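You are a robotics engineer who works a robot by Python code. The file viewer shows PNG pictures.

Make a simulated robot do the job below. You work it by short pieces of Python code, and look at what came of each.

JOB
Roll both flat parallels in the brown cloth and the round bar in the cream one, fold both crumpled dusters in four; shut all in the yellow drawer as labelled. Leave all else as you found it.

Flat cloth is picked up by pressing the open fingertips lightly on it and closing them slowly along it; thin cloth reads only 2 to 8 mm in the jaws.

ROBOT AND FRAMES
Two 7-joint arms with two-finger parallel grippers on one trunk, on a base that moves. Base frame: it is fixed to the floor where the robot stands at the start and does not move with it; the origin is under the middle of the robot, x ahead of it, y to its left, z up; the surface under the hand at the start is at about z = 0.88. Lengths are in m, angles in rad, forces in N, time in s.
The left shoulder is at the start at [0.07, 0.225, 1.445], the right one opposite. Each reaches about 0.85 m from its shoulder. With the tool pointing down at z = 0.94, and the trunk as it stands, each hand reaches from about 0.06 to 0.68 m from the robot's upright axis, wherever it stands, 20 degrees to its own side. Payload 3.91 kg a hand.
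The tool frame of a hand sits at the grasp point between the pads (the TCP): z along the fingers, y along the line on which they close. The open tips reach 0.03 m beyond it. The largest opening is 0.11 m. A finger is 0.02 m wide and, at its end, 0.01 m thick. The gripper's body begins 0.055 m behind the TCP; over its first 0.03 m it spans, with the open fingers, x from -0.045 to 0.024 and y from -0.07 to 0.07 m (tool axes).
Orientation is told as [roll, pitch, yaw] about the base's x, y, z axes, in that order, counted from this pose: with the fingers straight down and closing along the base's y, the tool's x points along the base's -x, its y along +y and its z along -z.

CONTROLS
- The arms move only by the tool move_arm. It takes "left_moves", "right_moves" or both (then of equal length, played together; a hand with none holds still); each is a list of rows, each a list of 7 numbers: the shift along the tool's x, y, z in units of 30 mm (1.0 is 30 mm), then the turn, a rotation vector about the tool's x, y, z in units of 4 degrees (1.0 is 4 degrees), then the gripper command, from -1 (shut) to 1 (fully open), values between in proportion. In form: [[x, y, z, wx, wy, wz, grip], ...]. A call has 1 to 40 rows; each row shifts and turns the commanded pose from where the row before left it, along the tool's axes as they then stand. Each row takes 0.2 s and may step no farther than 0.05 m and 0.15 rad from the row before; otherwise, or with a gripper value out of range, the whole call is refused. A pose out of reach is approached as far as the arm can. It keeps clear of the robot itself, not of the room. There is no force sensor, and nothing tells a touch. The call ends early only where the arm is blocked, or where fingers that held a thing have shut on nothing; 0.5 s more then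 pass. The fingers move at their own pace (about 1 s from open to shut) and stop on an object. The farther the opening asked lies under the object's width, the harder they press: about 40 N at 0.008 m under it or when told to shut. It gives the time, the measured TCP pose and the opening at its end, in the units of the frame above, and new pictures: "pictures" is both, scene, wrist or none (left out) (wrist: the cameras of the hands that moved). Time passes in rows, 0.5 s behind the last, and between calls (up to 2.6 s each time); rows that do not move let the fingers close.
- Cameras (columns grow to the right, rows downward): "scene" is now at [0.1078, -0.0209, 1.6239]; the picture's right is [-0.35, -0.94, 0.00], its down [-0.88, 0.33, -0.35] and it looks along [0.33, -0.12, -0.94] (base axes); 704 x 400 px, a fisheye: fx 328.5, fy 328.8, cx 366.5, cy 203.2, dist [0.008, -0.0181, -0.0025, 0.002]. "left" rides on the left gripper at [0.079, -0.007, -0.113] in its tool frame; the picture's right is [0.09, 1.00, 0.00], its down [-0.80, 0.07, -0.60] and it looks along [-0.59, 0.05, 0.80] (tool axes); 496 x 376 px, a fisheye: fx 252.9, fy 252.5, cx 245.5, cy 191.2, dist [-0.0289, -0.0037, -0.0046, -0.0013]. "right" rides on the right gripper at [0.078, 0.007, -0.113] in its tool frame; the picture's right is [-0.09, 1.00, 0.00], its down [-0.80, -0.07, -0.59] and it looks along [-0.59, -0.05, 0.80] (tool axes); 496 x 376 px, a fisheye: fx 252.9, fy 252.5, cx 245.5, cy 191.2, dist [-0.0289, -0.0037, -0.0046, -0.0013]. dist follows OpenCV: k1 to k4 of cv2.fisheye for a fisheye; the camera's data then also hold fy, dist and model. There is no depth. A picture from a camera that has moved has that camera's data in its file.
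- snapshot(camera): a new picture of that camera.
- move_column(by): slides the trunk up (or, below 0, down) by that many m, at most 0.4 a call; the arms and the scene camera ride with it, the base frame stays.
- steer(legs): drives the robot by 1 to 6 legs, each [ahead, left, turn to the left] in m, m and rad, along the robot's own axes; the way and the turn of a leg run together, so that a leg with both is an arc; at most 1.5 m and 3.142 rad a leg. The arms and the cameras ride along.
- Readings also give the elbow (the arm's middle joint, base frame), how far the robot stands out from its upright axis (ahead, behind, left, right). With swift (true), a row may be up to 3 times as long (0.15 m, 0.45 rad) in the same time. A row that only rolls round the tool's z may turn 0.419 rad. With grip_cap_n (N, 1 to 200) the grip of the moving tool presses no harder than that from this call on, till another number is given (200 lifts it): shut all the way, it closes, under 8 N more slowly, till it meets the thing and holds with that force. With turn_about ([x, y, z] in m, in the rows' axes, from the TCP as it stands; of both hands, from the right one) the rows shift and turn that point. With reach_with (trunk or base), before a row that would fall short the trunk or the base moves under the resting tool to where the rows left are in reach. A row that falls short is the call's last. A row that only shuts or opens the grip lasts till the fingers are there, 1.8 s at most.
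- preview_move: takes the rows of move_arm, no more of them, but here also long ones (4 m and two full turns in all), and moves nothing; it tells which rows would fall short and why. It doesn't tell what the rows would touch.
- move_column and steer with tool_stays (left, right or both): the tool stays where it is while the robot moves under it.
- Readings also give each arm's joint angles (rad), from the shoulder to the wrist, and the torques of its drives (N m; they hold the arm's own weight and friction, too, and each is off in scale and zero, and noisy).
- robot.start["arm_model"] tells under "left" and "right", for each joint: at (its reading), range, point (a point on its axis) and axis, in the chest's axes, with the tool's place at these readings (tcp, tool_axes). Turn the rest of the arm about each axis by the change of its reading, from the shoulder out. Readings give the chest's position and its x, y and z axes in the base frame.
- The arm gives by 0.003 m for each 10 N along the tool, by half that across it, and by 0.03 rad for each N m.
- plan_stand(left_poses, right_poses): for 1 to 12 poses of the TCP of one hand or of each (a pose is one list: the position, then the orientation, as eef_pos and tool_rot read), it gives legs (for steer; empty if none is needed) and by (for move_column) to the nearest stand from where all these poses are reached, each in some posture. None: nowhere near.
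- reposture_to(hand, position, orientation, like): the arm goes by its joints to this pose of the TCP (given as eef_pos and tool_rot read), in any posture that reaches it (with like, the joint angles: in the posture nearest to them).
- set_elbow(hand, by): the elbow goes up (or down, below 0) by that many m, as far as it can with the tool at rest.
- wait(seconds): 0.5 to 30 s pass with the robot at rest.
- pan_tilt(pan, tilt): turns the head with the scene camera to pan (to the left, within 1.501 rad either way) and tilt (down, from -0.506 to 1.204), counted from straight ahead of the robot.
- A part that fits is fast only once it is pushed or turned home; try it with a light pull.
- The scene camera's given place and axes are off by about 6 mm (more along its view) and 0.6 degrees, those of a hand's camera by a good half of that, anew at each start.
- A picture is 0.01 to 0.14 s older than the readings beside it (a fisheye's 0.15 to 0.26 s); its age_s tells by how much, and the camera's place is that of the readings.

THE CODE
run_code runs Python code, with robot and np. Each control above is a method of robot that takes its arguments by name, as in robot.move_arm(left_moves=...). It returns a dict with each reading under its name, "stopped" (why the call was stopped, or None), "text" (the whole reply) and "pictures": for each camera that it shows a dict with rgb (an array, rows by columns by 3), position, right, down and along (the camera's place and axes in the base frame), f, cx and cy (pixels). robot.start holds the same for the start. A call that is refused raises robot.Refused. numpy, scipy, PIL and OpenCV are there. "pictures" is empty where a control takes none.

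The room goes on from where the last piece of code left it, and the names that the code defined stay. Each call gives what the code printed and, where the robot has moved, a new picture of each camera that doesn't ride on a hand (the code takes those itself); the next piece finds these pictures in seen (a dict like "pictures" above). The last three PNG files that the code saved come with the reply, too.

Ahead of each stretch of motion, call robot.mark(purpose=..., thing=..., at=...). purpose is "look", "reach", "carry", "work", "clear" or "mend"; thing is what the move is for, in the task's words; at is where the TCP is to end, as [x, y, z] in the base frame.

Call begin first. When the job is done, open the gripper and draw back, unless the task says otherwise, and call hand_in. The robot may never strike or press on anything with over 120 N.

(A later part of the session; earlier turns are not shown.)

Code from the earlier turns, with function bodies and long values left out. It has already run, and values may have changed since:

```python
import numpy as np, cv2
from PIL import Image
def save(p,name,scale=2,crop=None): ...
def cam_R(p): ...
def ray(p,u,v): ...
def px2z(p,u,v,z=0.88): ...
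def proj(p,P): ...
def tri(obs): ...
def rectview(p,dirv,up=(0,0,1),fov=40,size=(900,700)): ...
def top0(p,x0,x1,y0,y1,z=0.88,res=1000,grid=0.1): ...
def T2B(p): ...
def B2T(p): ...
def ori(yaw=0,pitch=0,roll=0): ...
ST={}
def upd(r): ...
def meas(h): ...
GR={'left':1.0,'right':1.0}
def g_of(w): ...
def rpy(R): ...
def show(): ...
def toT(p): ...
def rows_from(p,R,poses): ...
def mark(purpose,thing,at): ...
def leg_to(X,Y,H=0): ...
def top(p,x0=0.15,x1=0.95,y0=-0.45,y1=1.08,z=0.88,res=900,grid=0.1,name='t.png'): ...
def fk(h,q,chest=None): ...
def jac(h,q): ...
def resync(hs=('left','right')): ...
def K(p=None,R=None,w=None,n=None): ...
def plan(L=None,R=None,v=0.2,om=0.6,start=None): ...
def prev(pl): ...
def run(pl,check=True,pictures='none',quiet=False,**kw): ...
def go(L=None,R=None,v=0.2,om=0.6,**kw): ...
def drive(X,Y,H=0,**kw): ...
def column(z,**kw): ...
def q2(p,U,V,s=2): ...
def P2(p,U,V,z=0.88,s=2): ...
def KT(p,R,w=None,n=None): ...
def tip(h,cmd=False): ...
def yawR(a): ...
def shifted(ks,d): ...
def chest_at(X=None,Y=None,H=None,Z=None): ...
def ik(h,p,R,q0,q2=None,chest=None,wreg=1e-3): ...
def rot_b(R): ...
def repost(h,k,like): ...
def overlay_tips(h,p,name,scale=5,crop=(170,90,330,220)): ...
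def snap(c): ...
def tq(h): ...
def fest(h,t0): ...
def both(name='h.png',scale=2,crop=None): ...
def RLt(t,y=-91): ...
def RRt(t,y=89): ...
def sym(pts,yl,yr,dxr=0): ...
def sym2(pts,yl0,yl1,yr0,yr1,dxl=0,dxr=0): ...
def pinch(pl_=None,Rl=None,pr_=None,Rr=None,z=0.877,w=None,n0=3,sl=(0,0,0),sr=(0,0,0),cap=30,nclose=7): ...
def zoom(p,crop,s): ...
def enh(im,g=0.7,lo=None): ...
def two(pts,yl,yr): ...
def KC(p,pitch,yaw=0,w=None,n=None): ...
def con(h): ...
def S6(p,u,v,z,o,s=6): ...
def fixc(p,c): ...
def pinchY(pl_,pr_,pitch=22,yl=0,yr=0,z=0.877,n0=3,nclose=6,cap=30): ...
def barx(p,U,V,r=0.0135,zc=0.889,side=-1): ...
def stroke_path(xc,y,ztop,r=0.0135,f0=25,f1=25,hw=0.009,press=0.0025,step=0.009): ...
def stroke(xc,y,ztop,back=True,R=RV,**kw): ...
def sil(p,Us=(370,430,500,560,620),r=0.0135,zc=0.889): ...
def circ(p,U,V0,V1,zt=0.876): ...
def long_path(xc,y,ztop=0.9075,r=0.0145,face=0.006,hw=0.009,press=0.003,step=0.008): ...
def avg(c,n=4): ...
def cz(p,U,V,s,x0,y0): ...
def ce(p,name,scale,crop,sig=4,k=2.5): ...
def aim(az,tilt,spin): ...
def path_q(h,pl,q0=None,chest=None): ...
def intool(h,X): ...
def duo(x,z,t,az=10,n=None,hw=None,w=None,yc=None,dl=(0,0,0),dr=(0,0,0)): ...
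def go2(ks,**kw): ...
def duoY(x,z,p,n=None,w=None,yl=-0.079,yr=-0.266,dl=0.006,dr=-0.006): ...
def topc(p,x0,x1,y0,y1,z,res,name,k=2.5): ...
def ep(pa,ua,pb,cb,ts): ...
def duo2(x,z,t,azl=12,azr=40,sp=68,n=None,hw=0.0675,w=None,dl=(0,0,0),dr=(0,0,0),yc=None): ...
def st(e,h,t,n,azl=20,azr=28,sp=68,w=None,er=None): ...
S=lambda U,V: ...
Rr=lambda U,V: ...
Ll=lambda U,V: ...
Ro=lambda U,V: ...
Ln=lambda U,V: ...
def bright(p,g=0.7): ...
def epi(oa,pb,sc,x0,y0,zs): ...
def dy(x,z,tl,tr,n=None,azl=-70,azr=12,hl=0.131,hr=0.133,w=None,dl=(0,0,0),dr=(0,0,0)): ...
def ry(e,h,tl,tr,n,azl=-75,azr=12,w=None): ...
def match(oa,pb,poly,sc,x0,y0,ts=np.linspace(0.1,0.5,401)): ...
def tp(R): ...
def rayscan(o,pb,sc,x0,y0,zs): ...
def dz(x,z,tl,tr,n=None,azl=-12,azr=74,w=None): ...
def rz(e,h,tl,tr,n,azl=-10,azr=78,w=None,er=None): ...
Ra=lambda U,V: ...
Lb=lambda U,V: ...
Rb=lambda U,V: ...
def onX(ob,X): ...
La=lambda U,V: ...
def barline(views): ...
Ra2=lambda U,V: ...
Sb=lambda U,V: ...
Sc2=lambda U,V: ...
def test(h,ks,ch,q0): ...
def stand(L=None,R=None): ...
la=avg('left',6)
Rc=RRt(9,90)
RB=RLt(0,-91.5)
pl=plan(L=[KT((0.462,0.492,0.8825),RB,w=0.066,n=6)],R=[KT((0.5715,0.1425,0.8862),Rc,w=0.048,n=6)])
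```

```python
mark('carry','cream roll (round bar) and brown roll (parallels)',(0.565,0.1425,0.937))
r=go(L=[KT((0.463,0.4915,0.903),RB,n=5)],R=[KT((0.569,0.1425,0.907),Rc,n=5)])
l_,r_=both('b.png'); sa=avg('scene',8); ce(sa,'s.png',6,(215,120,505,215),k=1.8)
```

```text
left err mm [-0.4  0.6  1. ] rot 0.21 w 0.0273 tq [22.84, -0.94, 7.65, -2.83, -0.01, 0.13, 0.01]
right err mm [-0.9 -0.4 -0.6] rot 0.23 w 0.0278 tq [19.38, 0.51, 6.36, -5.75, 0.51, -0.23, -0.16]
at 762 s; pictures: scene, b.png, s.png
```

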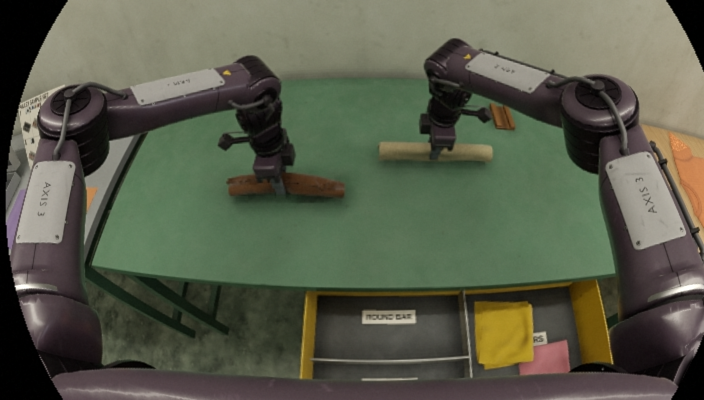

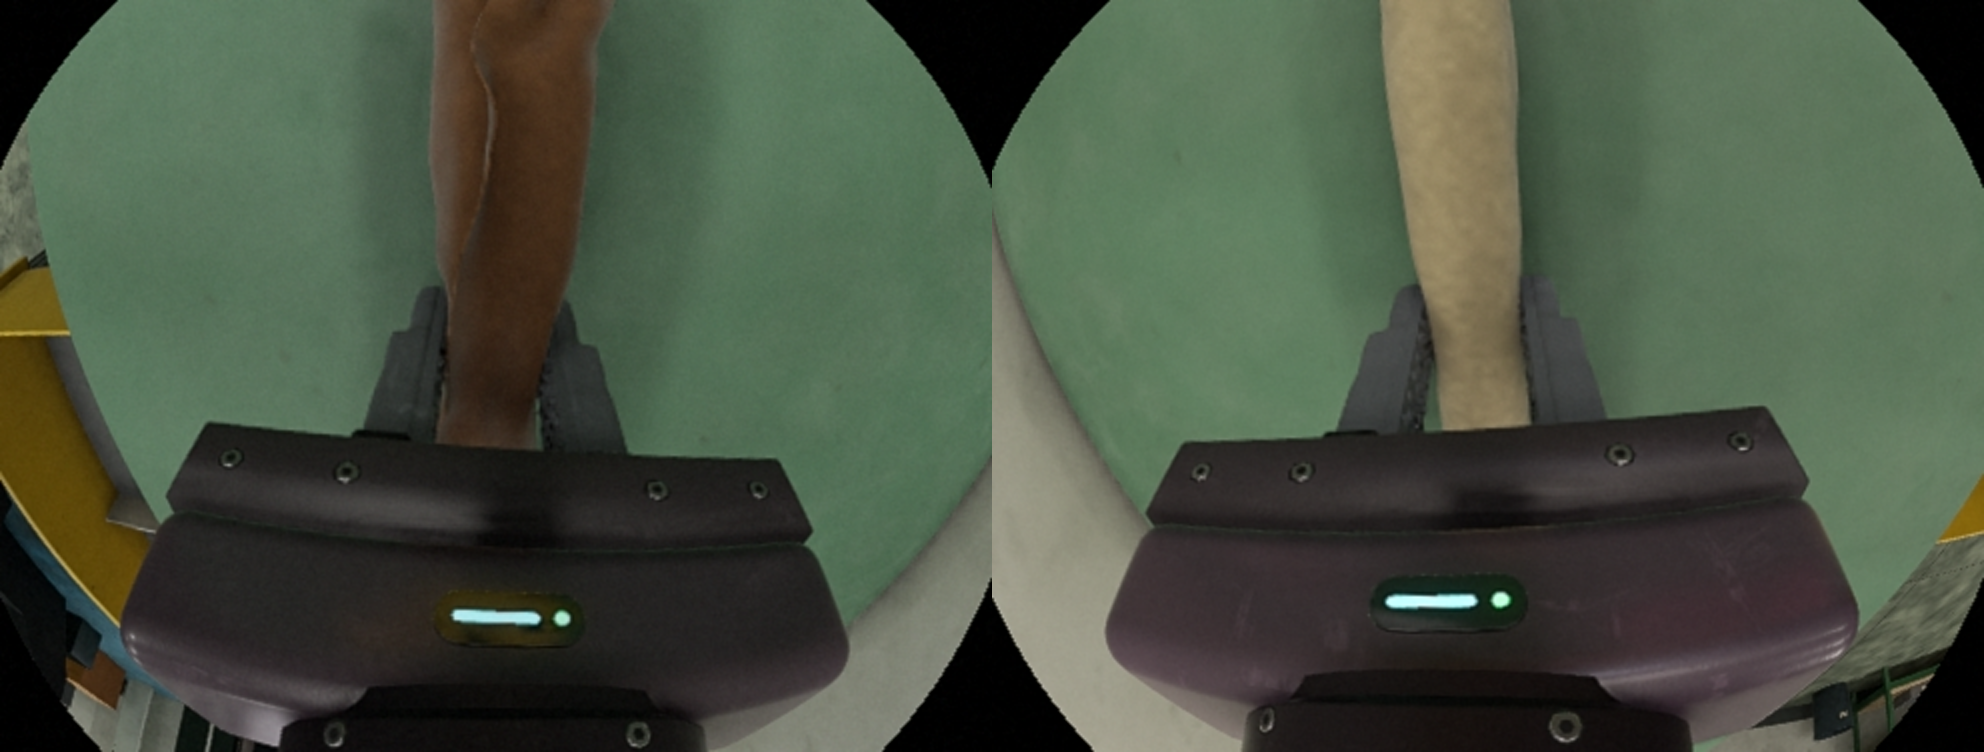

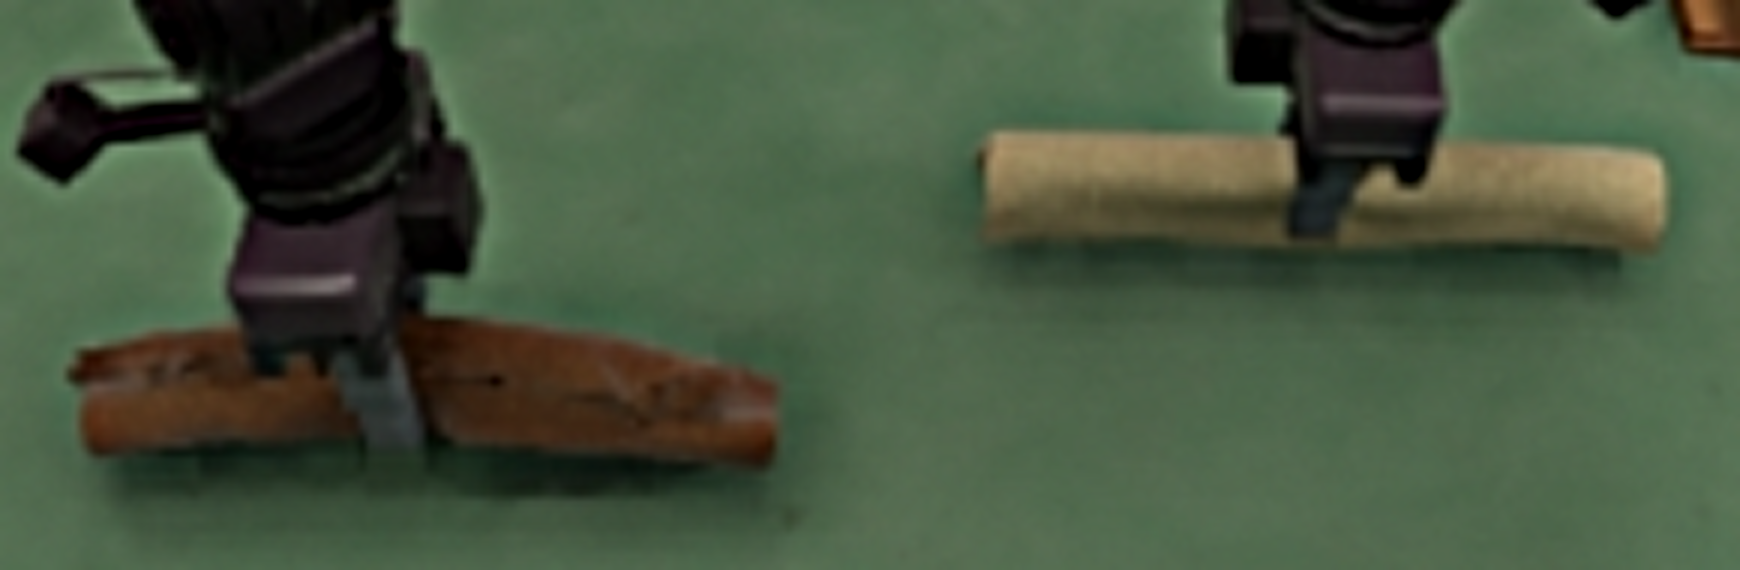

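```python
ch=chest_at(-0.34,0.27,0,1.294)
test('right',[KT((0.33,0.12,0.95),Rc),KT((0.15,0.245,0.93),Rc),KT((0.16,0.245,0.80),Rc),KT((0.16,0.245,0.694),Rc)],ch,ST['right_joint angles'])
test('left',[KT((0.23,0.46,0.95),RB),KT((0.025,0.245,0.93),RB),KT((0.025,0.245,0.80),RB),KT((0.025,0.245,0.69),RB)],ch,ST['left_joint angles'])
print(stand([KT((0.025,0.245,0.93),RB),KT((0.025,0.245,0.69),RB)],[KT((0.15,0.245,0.93),Rc),KT((0.16,0.245,0.694),Rc)]))
# finger outline in tool frame (plane x=+0.01)
p,R=meas('right')
for U,V in [(1552,280),(1560,315),(1578,320),(1606,415),(1524,280)]:
    o=np.array(r_['position']); d=ray(*q2(r_,U-992,V)); ot=R.T@(o-tip('right')); dt=R.T@d
    print(np.round(ot+dt*(0.01-ot[0])/dt[0],4))
```

```text
right [0.325 0.12  0.98 ] [ 1.66  0.17 -2.12  0.81 -1.11  0.32  0.74] 0.0 elb [0.02 0.01 1.31] wr [0.3  0.12 1.17]
right [0.145 0.245 0.96 ] [ 1.69  0.24 -1.97  1.6  -1.16 -0.05  1.36] 0.0 elb [ 0.02 -0.01  1.32] wr [0.12 0.25 1.15]
right [0.155 0.245 0.83 ] [ 1.45  0.13 -2.12  1.32 -0.94 -0.13  1.23] 0.0 elb [0.02 0.02 1.25] wr [0.13 0.25 1.02]
right [0.155 0.245 0.724] [ 1.21 -0.01 -2.23  0.96 -0.76 -0.1   1.11] 0.0 elb [0.   0.06 1.18] wr [0.13 0.25 0.91]
left [0.23 0.46 0.98] [ 1.76  0.45 -2.09  1.28 -1.19  0.29  0.81] 0.0 elb [0.   0.61 1.34] wr [0.23 0.46 1.17]
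left [0.025 0.245 0.96 ] [ 1.66  0.13 -1.89  1.8  -1.25  0.02  1.63] 0.0 elb [0.03 0.52 1.31] wr [0.02 0.25 1.15]
left [0.025 0.245 0.83 ] [ 1.42  0.04 -2.1   1.56 -1.04 -0.14  1.49] 0.0 elb [0.02 0.49 1.24] wr [0.02 0.25 1.02]
left [0.025 0.245 0.72 ] [ 1.19 -0.07 -2.24  1.21 -0.85 -0.15  1.34] 0.0 elb [-0.    0.46  1.17] wr [0.02 0.25 0.91]
legs: [[-0.075, 0.0, 0.0]]
by: 0.0
[ 0.01    0.0238 -0.005 ]
[ 0.01    0.0231 -0.0264]
[ 0.01    0.0274 -0.0296]
[ 0.01    0.0269 -0.0672]
[ 0.01    0.0154 -0.0038]
at 762 s; pictures: scene
```

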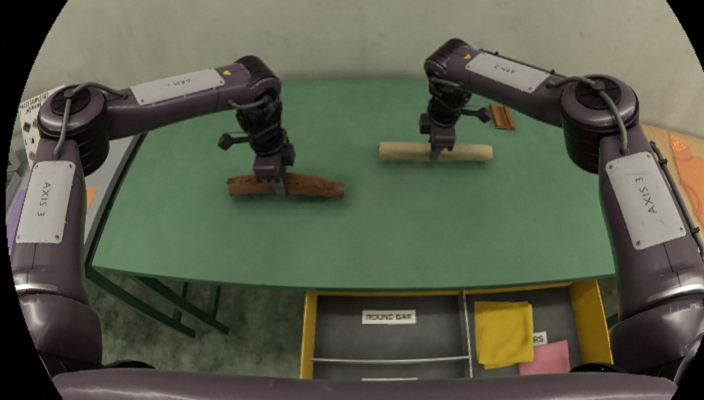

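```python
mark('carry','brown roll (parallels) and cream roll (round bar)',(0.025,0.245,0.95))
r=go(L=[KT((0.45,0.485,0.935),RB,n=5)],R=[KT((0.55,0.1425,0.945),Rc,n=5)])
r=drive(-0.30,0.25); show(); print(tip('left'),tip('right'))
l_,r_=both('b.png'); sa=avg('scene',6); save(sa,'s.png',3,(130,80,560,380))
```

```text
left err mm [-0.9  0.5  0.8] rot 0.13 w 0.0273 tq [22.63, -0.41, 8.45, -2.26, -0.1, 0.11, 0.03]
right err mm [-0.7  0.1 -1.4] rot 0.17 w 0.0278 tq [19.1, -0.25, 8.22, -5.73, 0.4, -0.19, -0.17]
stopped None
left [0.261  0.4331 0.9661] rpy [  0.1   0.  -92. ] w 0.0273 q [1.744, 0.483, -2.075, 1.375, -1.178, 0.223, 0.864] elb [0.04 0.6  1.33]
right [0.3538 0.0895 0.9737] rpy [-9.1 -0.1 89.7] w 0.0278 q [1.688, 0.295, -2.073, 1.009, -1.098, 0.225, 0.785] elb [ 0.06 -0.04  1.32]
t 772.3 robot [-0.301  0.253] 0.003 chest z 1.296 stopped None
[0.26109621 0.43311406 0.93610006] [0.35857651 0.0894981  0.94407848]
at 772 s; pictures: scene, b.png, s.png
```

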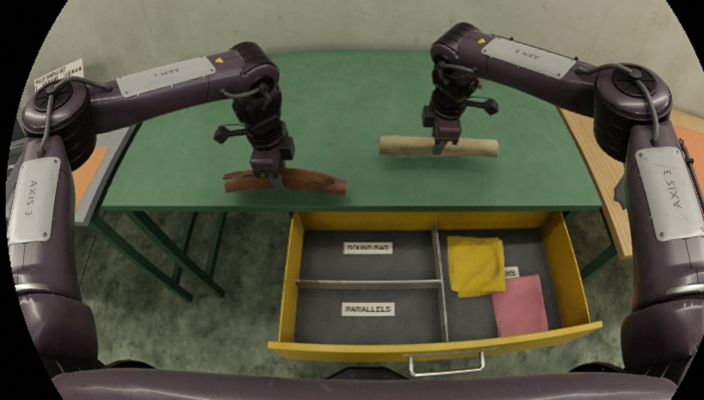

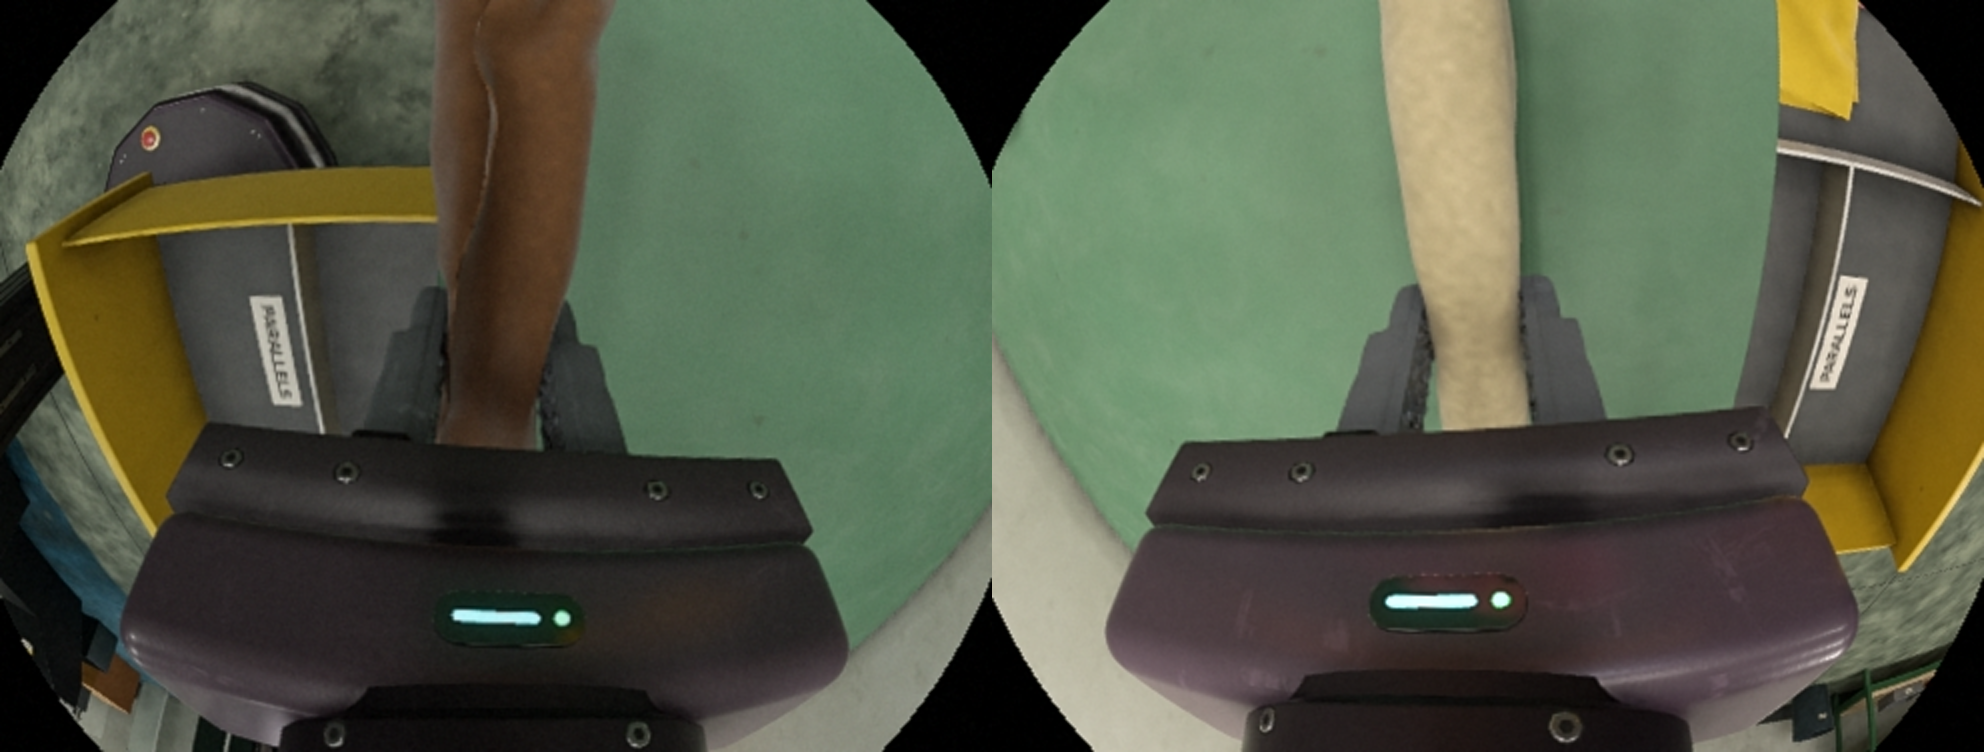

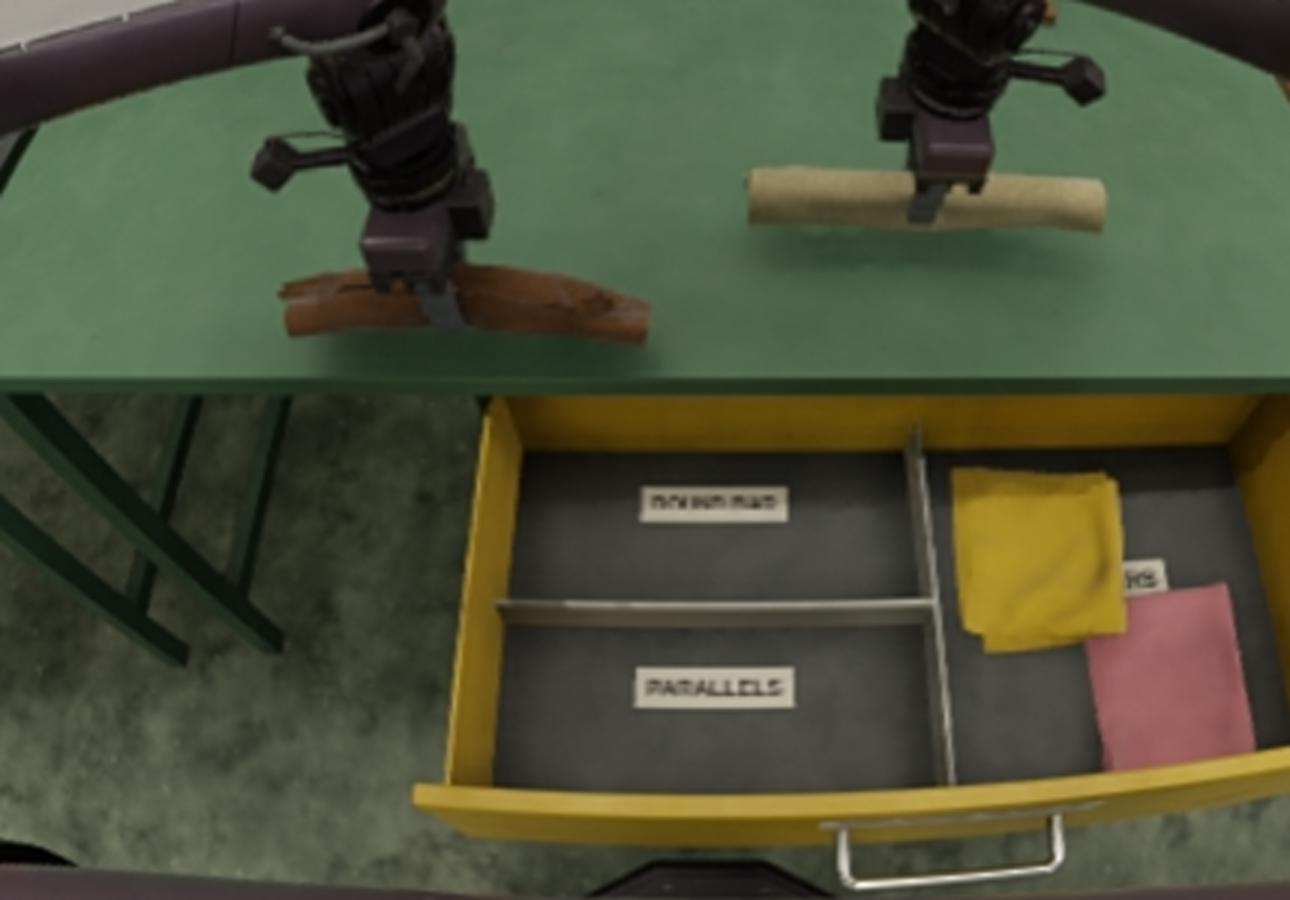

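```python
show(); print(tip('left'),tip('right'),GR)
sa=avg('scene',6); la=avg('left',4)
def S3(U,V,z): return np.round(px2z(*cz(sa,U,V,3,130,80),z),3)
print('cross div top',S3(498,604,0.747),S3(935,602,0.747))
print('floor corners',S3(523,452,0.687),S3(905,452,0.687),S3(503,628,0.687),S3(922,625,0.687))
print('labels',S3(714,688,0.687),S3(714,504,0.687))
print('panel inner top',S3(450,785,0.85),S3(950,785,0.85))
print('left cam: wall top',P2(la,65,243,0.84),P2(la,436,218,0.84),'cross div',P2(la,291,226,0.747),P2(la,322,432,0.747),'label',P2(la,276,350,0.687))
print('brown ends',S3(283,310,0.945),S3(648,322,0.945),'cream ends',S3(749,195,0.95),S3(1106,203,0.95))
RB0=RLt(0,-90.5)
ks=[KT((0.10,0.28,0.925),RB0),KT((0.033,0.245,0.87),RB0),KT((0.033,0.245,0.76),RB0),KT((0.033,0.245,0.691),RB0)]
pl=plan(L=ks,v=0.15); print(len(pl['left']),prev(pl))
```

```text
left [0.261  0.4331 0.9661] rpy [  0.1   0.  -92. ] w 0.0273 q [1.744, 0.483, -2.075, 1.375, -1.178, 0.223, 0.864] elb [0.04 0.6  1.33]
right [0.3538 0.0895 0.9737] rpy [-9.1 -0.1 89.7] w 0.0278 q [1.688, 0.295, -2.073, 1.009, -1.098, 0.225, 0.785] elb [ 0.06 -0.04  1.32]
t 772.3 robot [-0.301  0.253] 0.003 chest z 1.296 stopped None
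[0.26109621 0.43311406 0.93610006] [0.35857651 0.0894981  0.94407848] {'left': np.float64(-1.0), 'right': np.float64(-1.0)}
cross div top [0.101 0.423 0.747] [0.102 0.071 0.747]
floor corners [0.274 0.428 0.687] [0.274 0.069 0.687] [0.101 0.43  0.687] [0.103 0.07  0.687]
labels [0.05  0.249 0.687] [0.222 0.249 0.687]
panel inner top [-0.065  0.422  0.85 ] [-0.065  0.097  0.85 ]
left cam: wall top [-0.0208  0.4376  0.84  ] [0.2334 0.4363 0.84  ] cross div [0.1187 0.402  0.747 ] [0.1174 0.2065 0.747 ] label [0.0593 0.2555 0.687 ]
brown ends [0.249 0.568 0.945] [0.235 0.295 0.945] cream ends [0.35  0.223 0.95 ] [ 0.351 -0.064  0.95 ]
19 every row is in reach
at 772 s; pictures: scene
```

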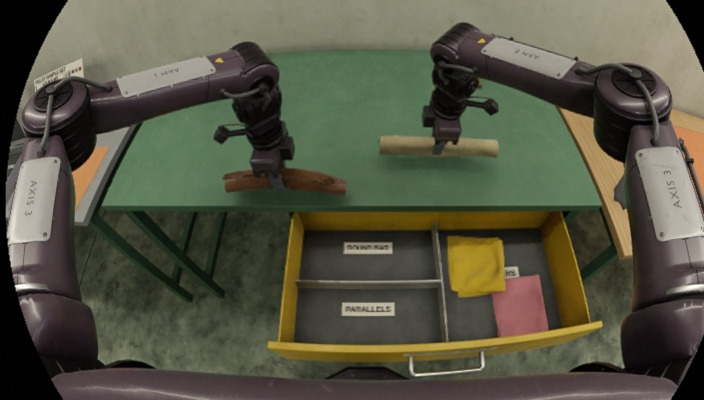

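```python
mark('carry','brown roll (parallels)',(0.035,0.249,0.722))
ks=[KT((0.11,0.29,0.93),RB0,n=8),KT((0.036,0.249,0.865),RB0,n=5),KT((0.035,0.249,0.705),RB0,n=8)]
r=go(L=ks,v=0.15)
l_,r_=both('b.png'); sa=avg('scene',6); save(sa,'s.png',5,(250,190,470,370))
```

```text
left err mm [ 0.3 -0.1  0.4] rot 0.03 w 0.0273 tq [16.09, -2.78, 6.71, 2.5, 0.06, -0.04, 0.04]
at 778 s; pictures: scene, b.png, s.png
```

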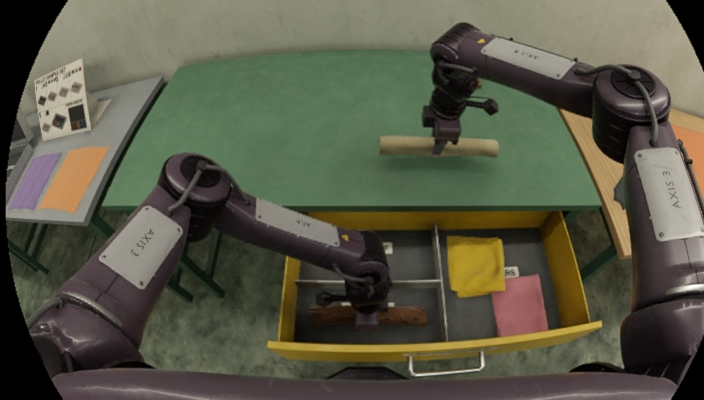

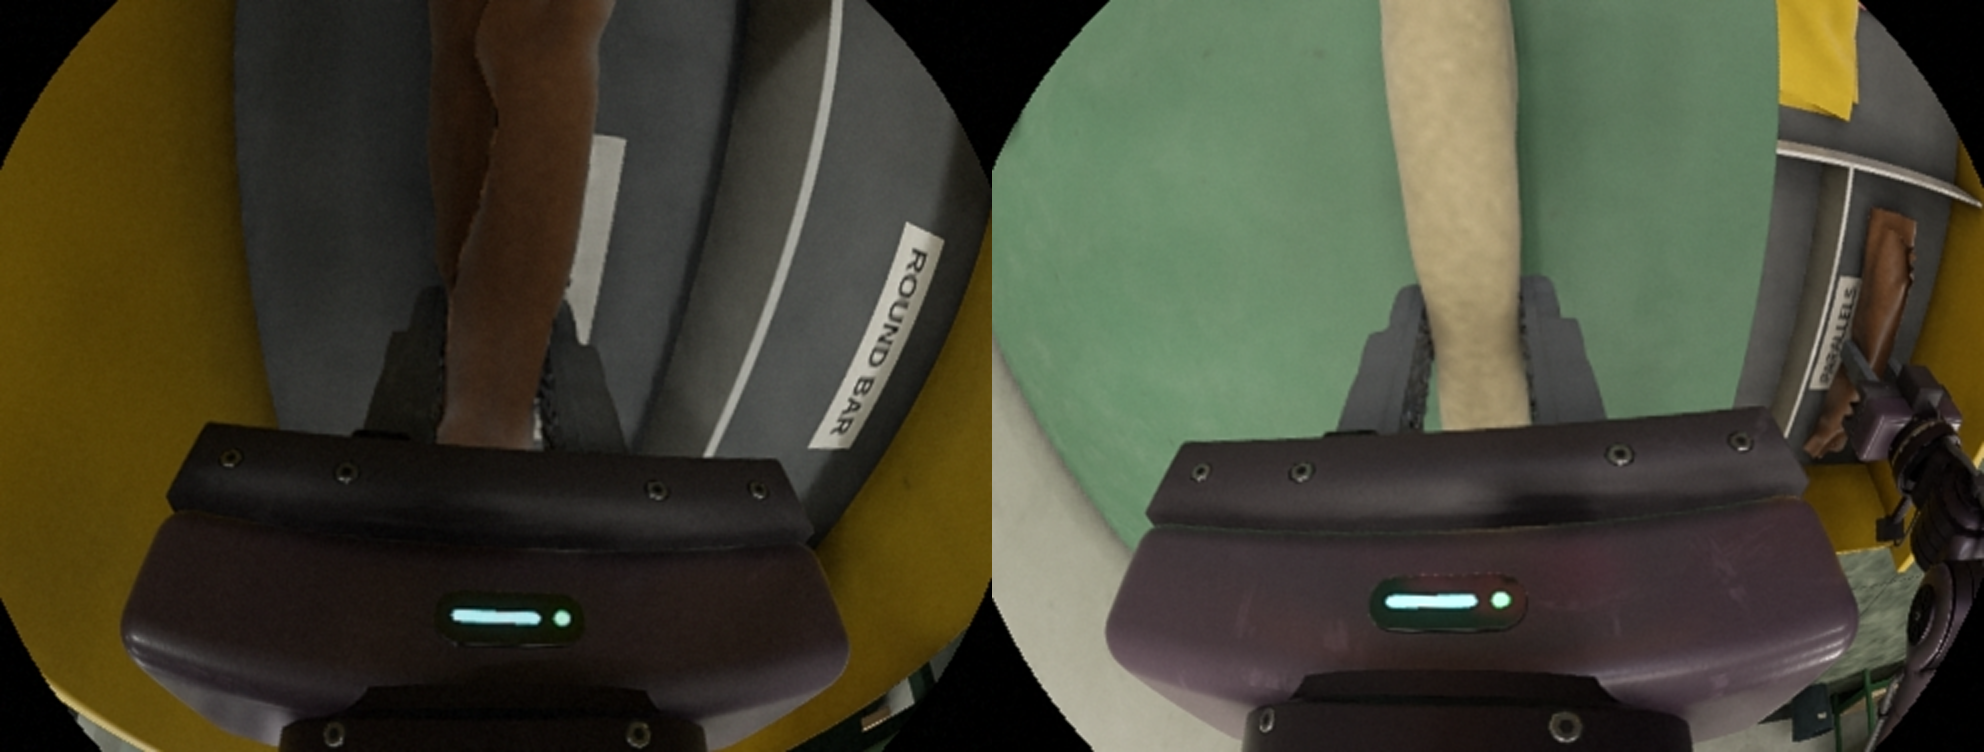

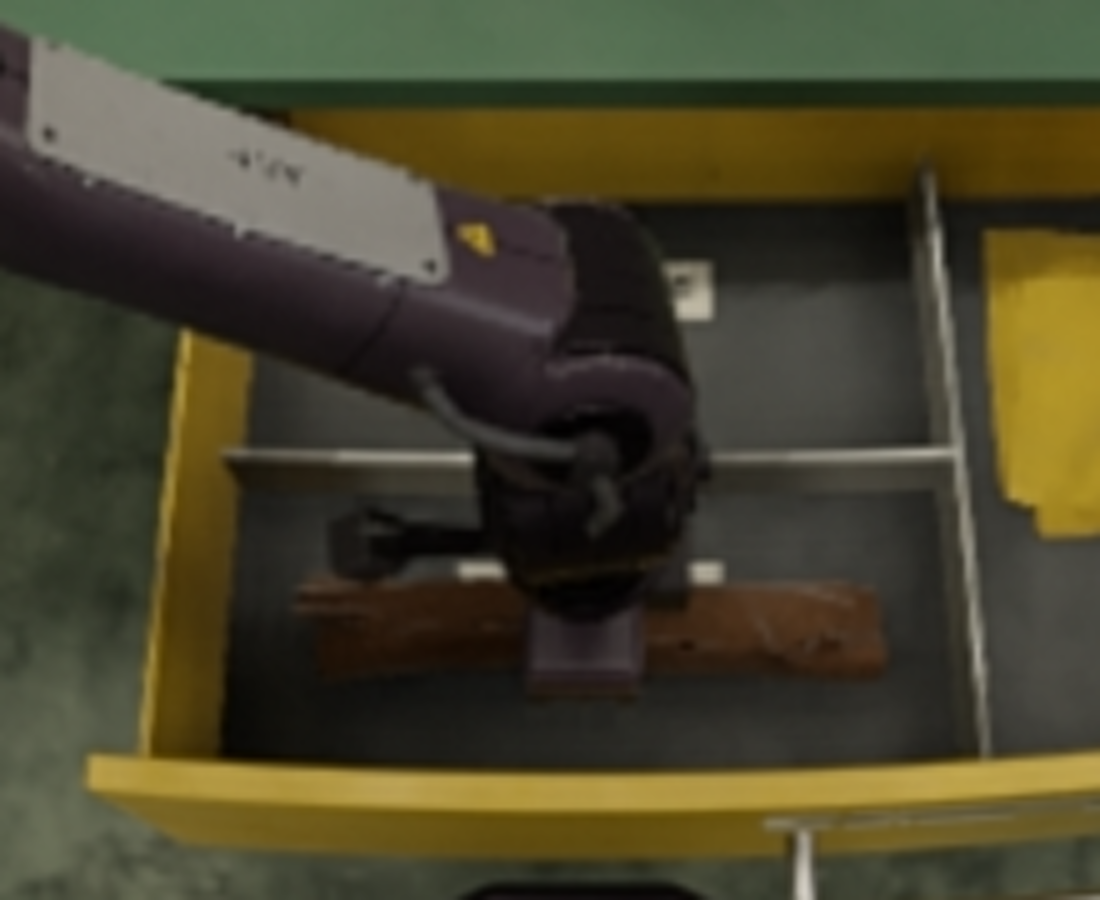

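```python
r=go(L=[KT((0.035,0.249,0.6895),RB0,n=4)])
print(tip('left'))
la=avg('left',4); Image.fromarray(cv2.resize(np.clip(la['rgb'].astype(float)*1.8,0,255).astype(np.uint8)[0:240,140:380],None,fx=4,fy=4,interpolation=cv2.INTER_CUBIC)).save('l.png')
```

```text
left err mm [0.4 0.1 2.9] rot 0.12 w 0.0273 tq [13.56, -2.5, 5.05, 1.86, 0.05, 0.08, 0.03]
[0.03544935 0.24901891 0.69240006]
at 779 s; pictures: scene, l.png
```

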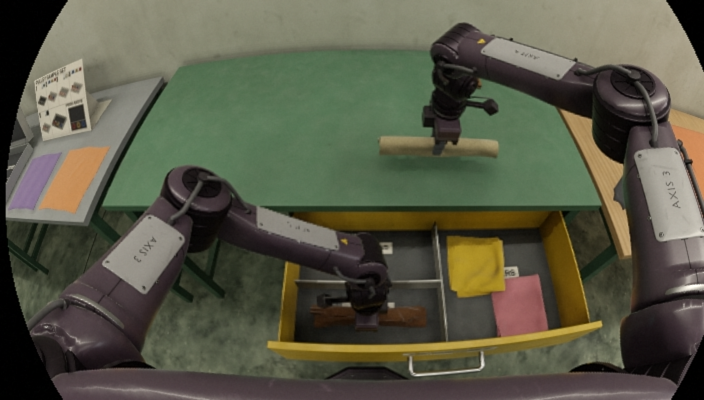

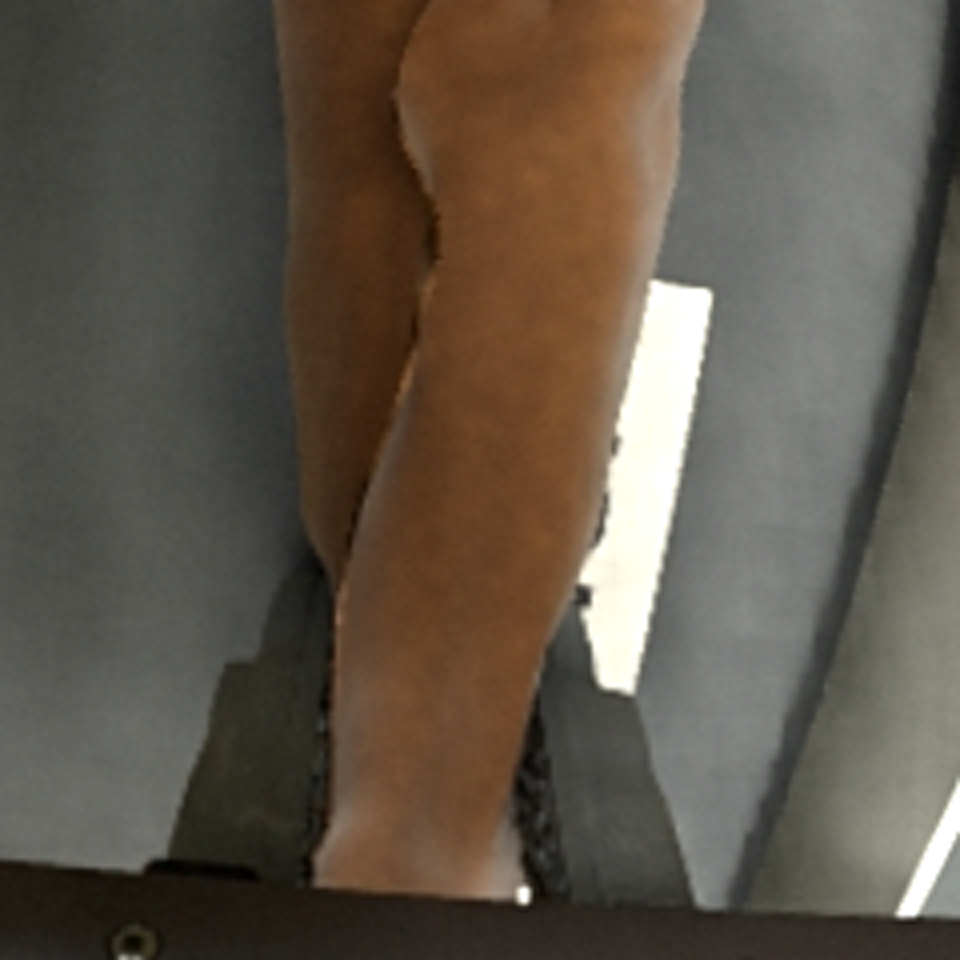

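```python
mark('clear','brown roll (parallels)',(0.035,0.27,0.83))
r=go(L=[KT((0.035,0.249,0.692),RB0,w=0.036,n=3),KT((0.035,0.249,0.693),RB0,w=0.076,n=5),K(n=1),KT((0.035,0.249,0.745),RB0,n=4),KT((0.035,0.275,0.80),RB0,n=3)])
la=avg('left',8); lb=dict(la); lb['rgb']=np.clip(la['rgb'].astype(float)*1.6,0,255).astype(np.uint8)
save(lb,'l.png',2); topc(lb,-0.03,0.10,0.08,0.42,0.705,3400,'t.png',k=2.0)
ra=avg('right',8); ce(ra,'r.png',7,(400,85,496,245),k=1.8)
```

```text
left err mm [0.6 0.7 0.2] rot 0.21 w 0.0764 tq [13.65, -1.84, 6.25, 1.79, -0.1, 0.12, 0.1]
at 785 s; pictures: scene, l.png, t.png, r.png
```

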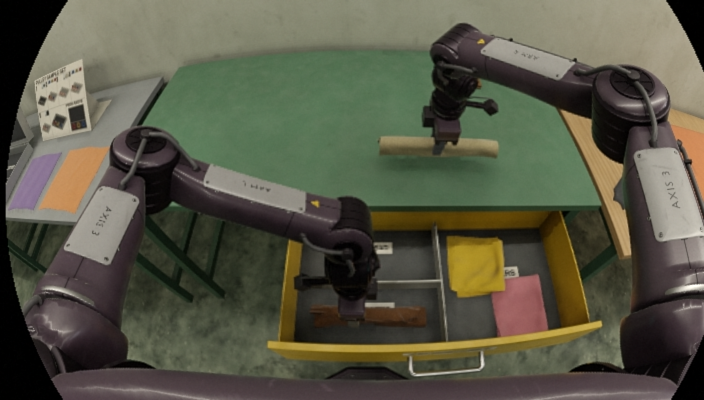

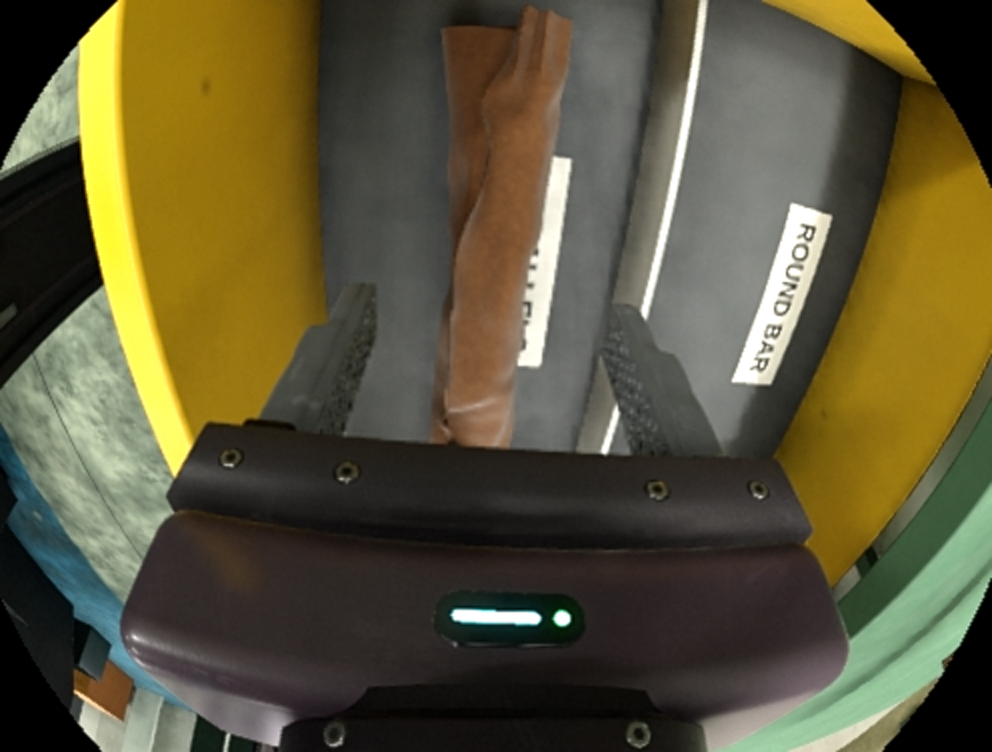

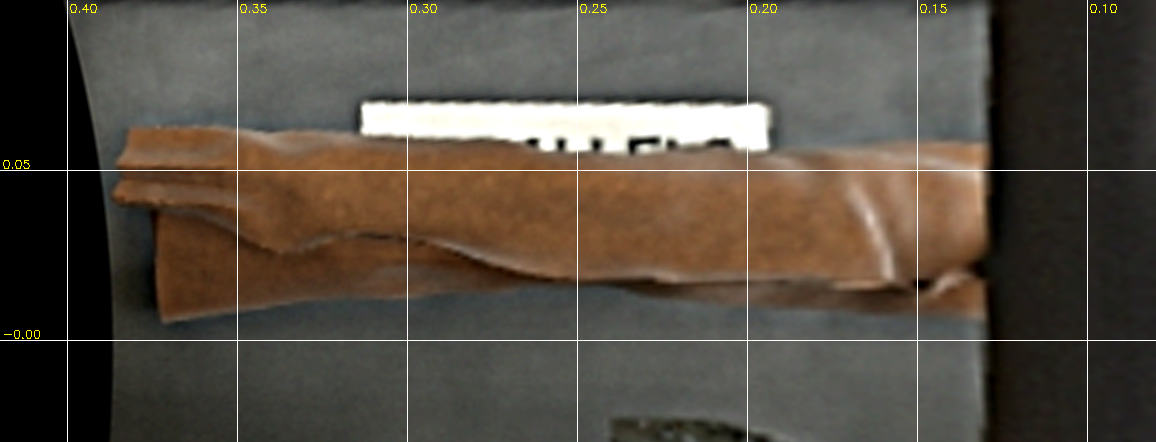

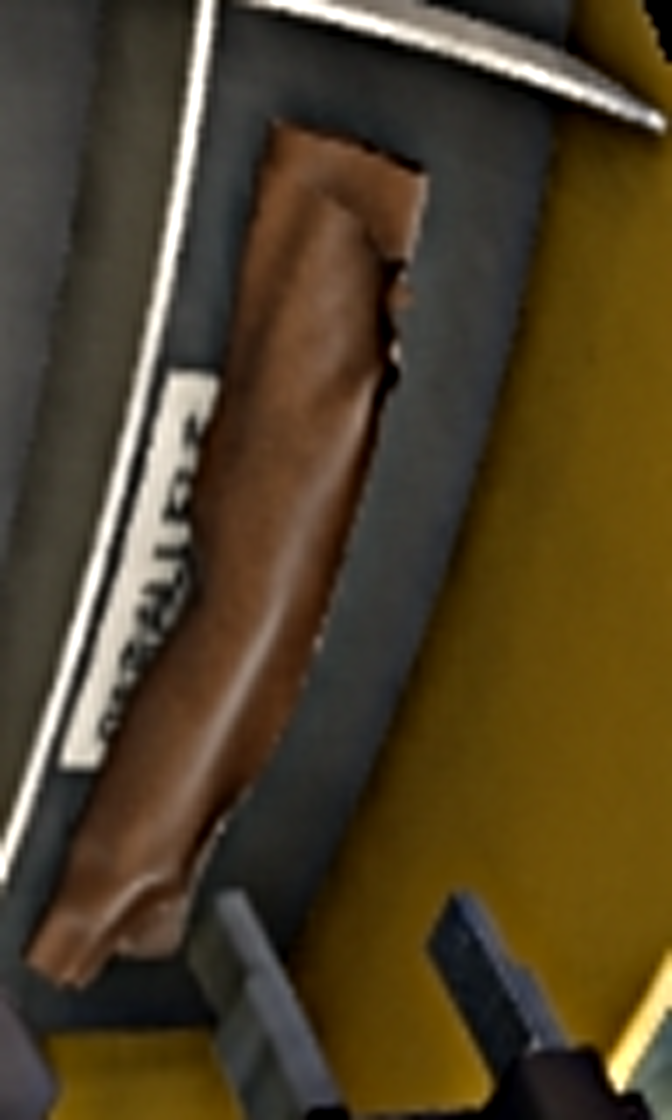

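```python
print('cross div top',P2(la,701,20,0.747),P2(la,655,275,0.747),'foot',P2(la,657,60,0.687),P2(la,622,270,0.687),'back foot',P2(la,900,90,0.687),P2(la,830,350,0.687))
Rc14=RRt(14,90); RLv=aim(-90,25,0)
Lk=[KT((0.04,0.32,0.885),RB0,n=4),KT((0.11,0.50,0.935),aim(-90,18,0),w=0.06,n=6),KT((0.15,0.53,0.93),RLv,n=5),K(n=5)]
Rk=[K(n=4),KT((0.26,0.16,0.944),RRt(11,90),n=6),KT((0.172,0.25,0.925),Rc14,n=5),KT((0.168,0.259,0.85),Rc14,n=5)]
pl=plan(L=Lk,R=Rk); print(prev(pl))
mark('carry','cream roll (round bar)',(0.16,0.259,0.72))
r=run(pl)
l_,r_=both('b.png')
```

```text
cross div top [0.1067 0.3891 0.747 ] [0.1065 0.2747 0.747 ] foot [0.1097 0.3712 0.687 ] [0.1102 0.2513 0.687 ] back foot [0.2794 0.4131 0.687 ] [0.2826 0.2162 0.687 ]
every row is in reach
left err mm [0.1 0.5 0. ] rot 0.07 w 0.0593 tq [12.31, -1.41, 7.46, 0.31, 0.53, 0.31, 0.07]
right err mm [ 0.7 -0.3 -0.2] rot 0.23 w 0.0278 tq [14.21, 0.23, 10.25, -0.12, 0.12, -0.46, -0.11]
at 790 s; pictures: scene, b.png
```

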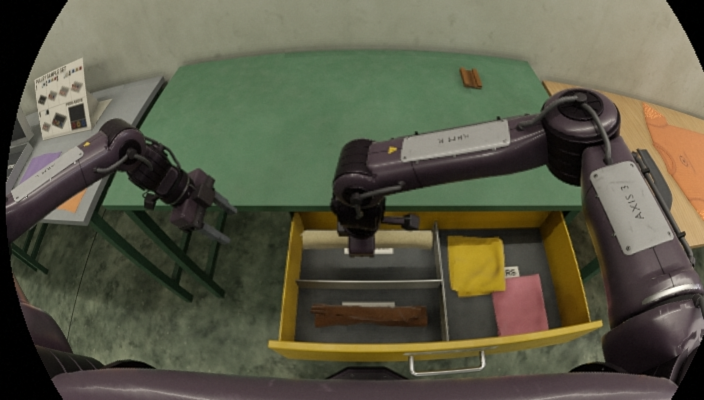

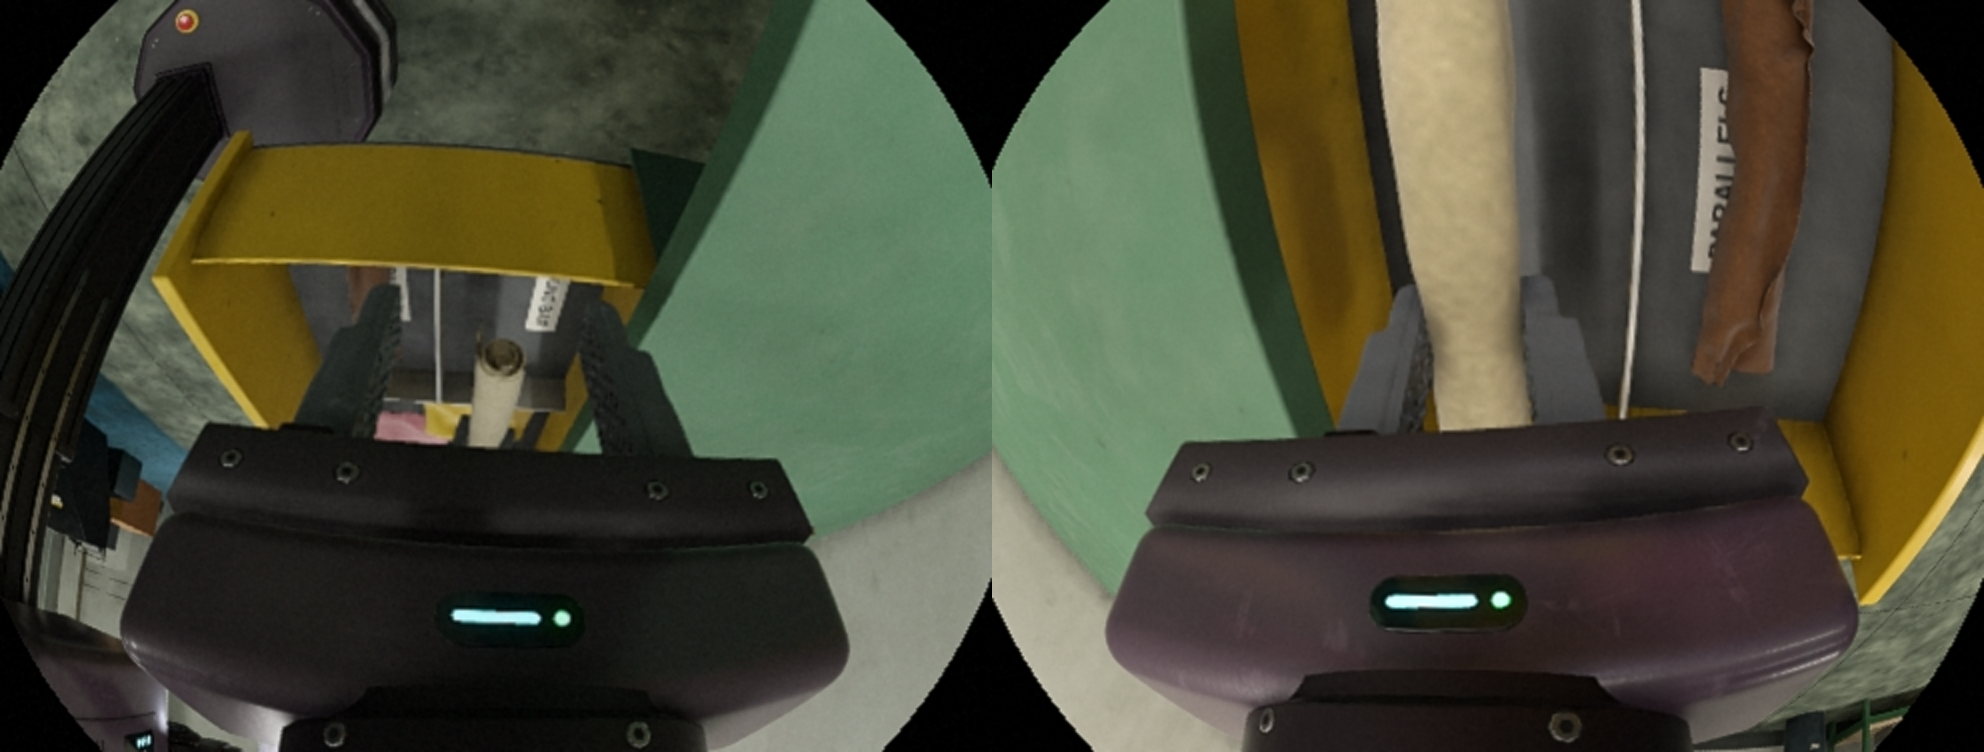

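```python
la=avg('left',12); lb=dict(la); lb['rgb']=np.clip(la['rgb'].astype(float)*1.7,0,255).astype(np.uint8)
ce(lb,'l.png',18,(225,150,280,205),k=1.6)
ra=avg('right',4)
print('table edge top',P2(ra,1185-992,10,0.877),P2(ra,1288-992,425,0.877),'bottom',P2(ra,1235-992,10,0.85),P2(ra,1330-992,425,0.85))
print('div top',P2(ra,1637-992,10,0.747),P2(ra,1622-992,415,0.747))
print('left cam edge',P2(la,812,5,0.877),P2(la,640,345,0.877))
print(tip('right'))
```

```text
table edge top [0.234  0.1468 0.877 ] [0.238  0.2952 0.877 ] bottom [0.2373 0.1474 0.85  ] [0.2405 0.3194 0.85  ]
div top [0.1121 0.1576 0.747 ] [0.1127 0.3873 0.747 ]
left cam edge [0.2362 0.6447 0.877 ] [0.2349 0.4477 0.877 ]
[0.16866098 0.25861188 0.84978885]
at 790 s; pictures: l.png
```

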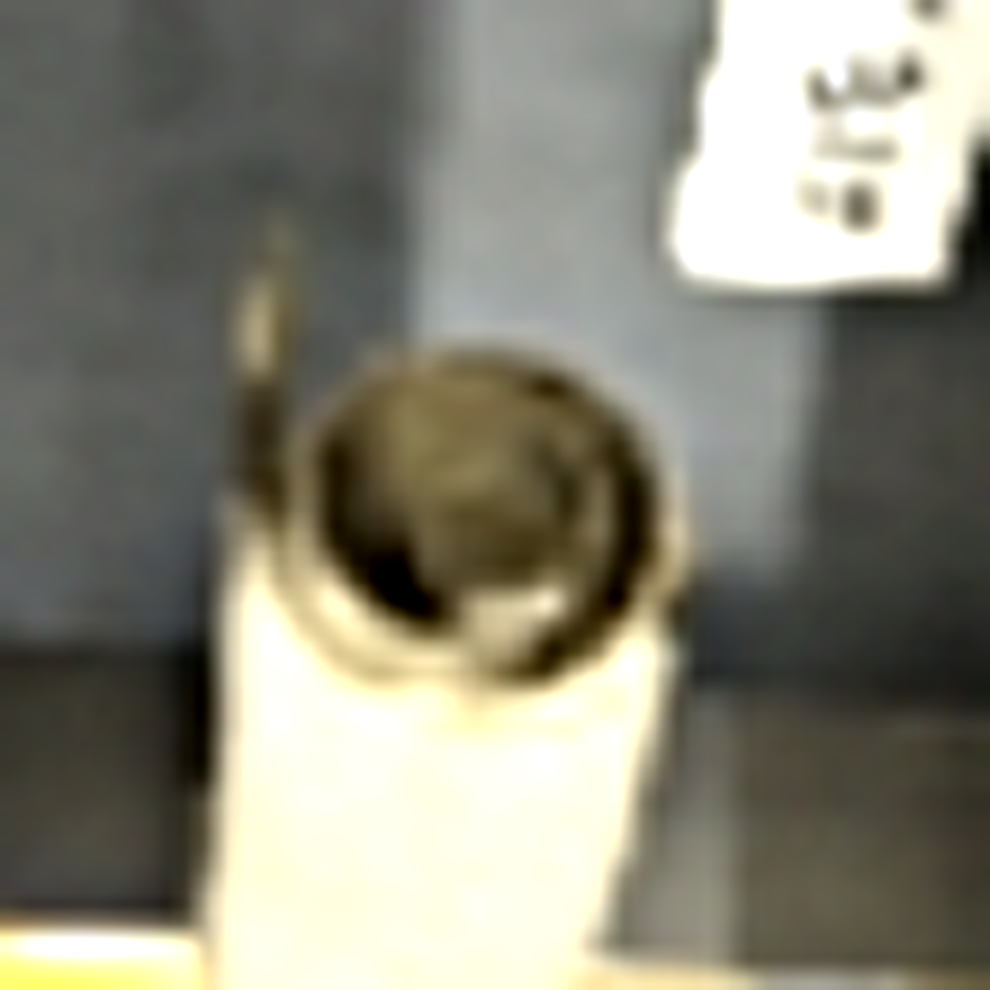

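```python
Rc9=RRt(9,90)
ks=[KT((0.177,0.259,0.79),Rc14,n=4),KT((0.178,0.259,0.714),Rc14,n=6),KT((0.166,0.259,0.703),Rc14,n=4),KT((0.160,0.259,0.6925),Rc9,n=4)]
r=go(R=ks)
print(tip('right'))
l_,r_=both('b.png'); sa=avg('scene',6); save(sa,'s.png',5,(270,195,490,345))
```

```text
right err mm [ 0.4 -0.1  1.6] rot 0.21 w 0.0278 tq [12.77, -2.29, 6.47, 0.74, 0.15, -0.09, -0.17]
[0.16043981 0.25884419 0.69407855]
at 794 s; pictures: scene, b.png, s.png
```

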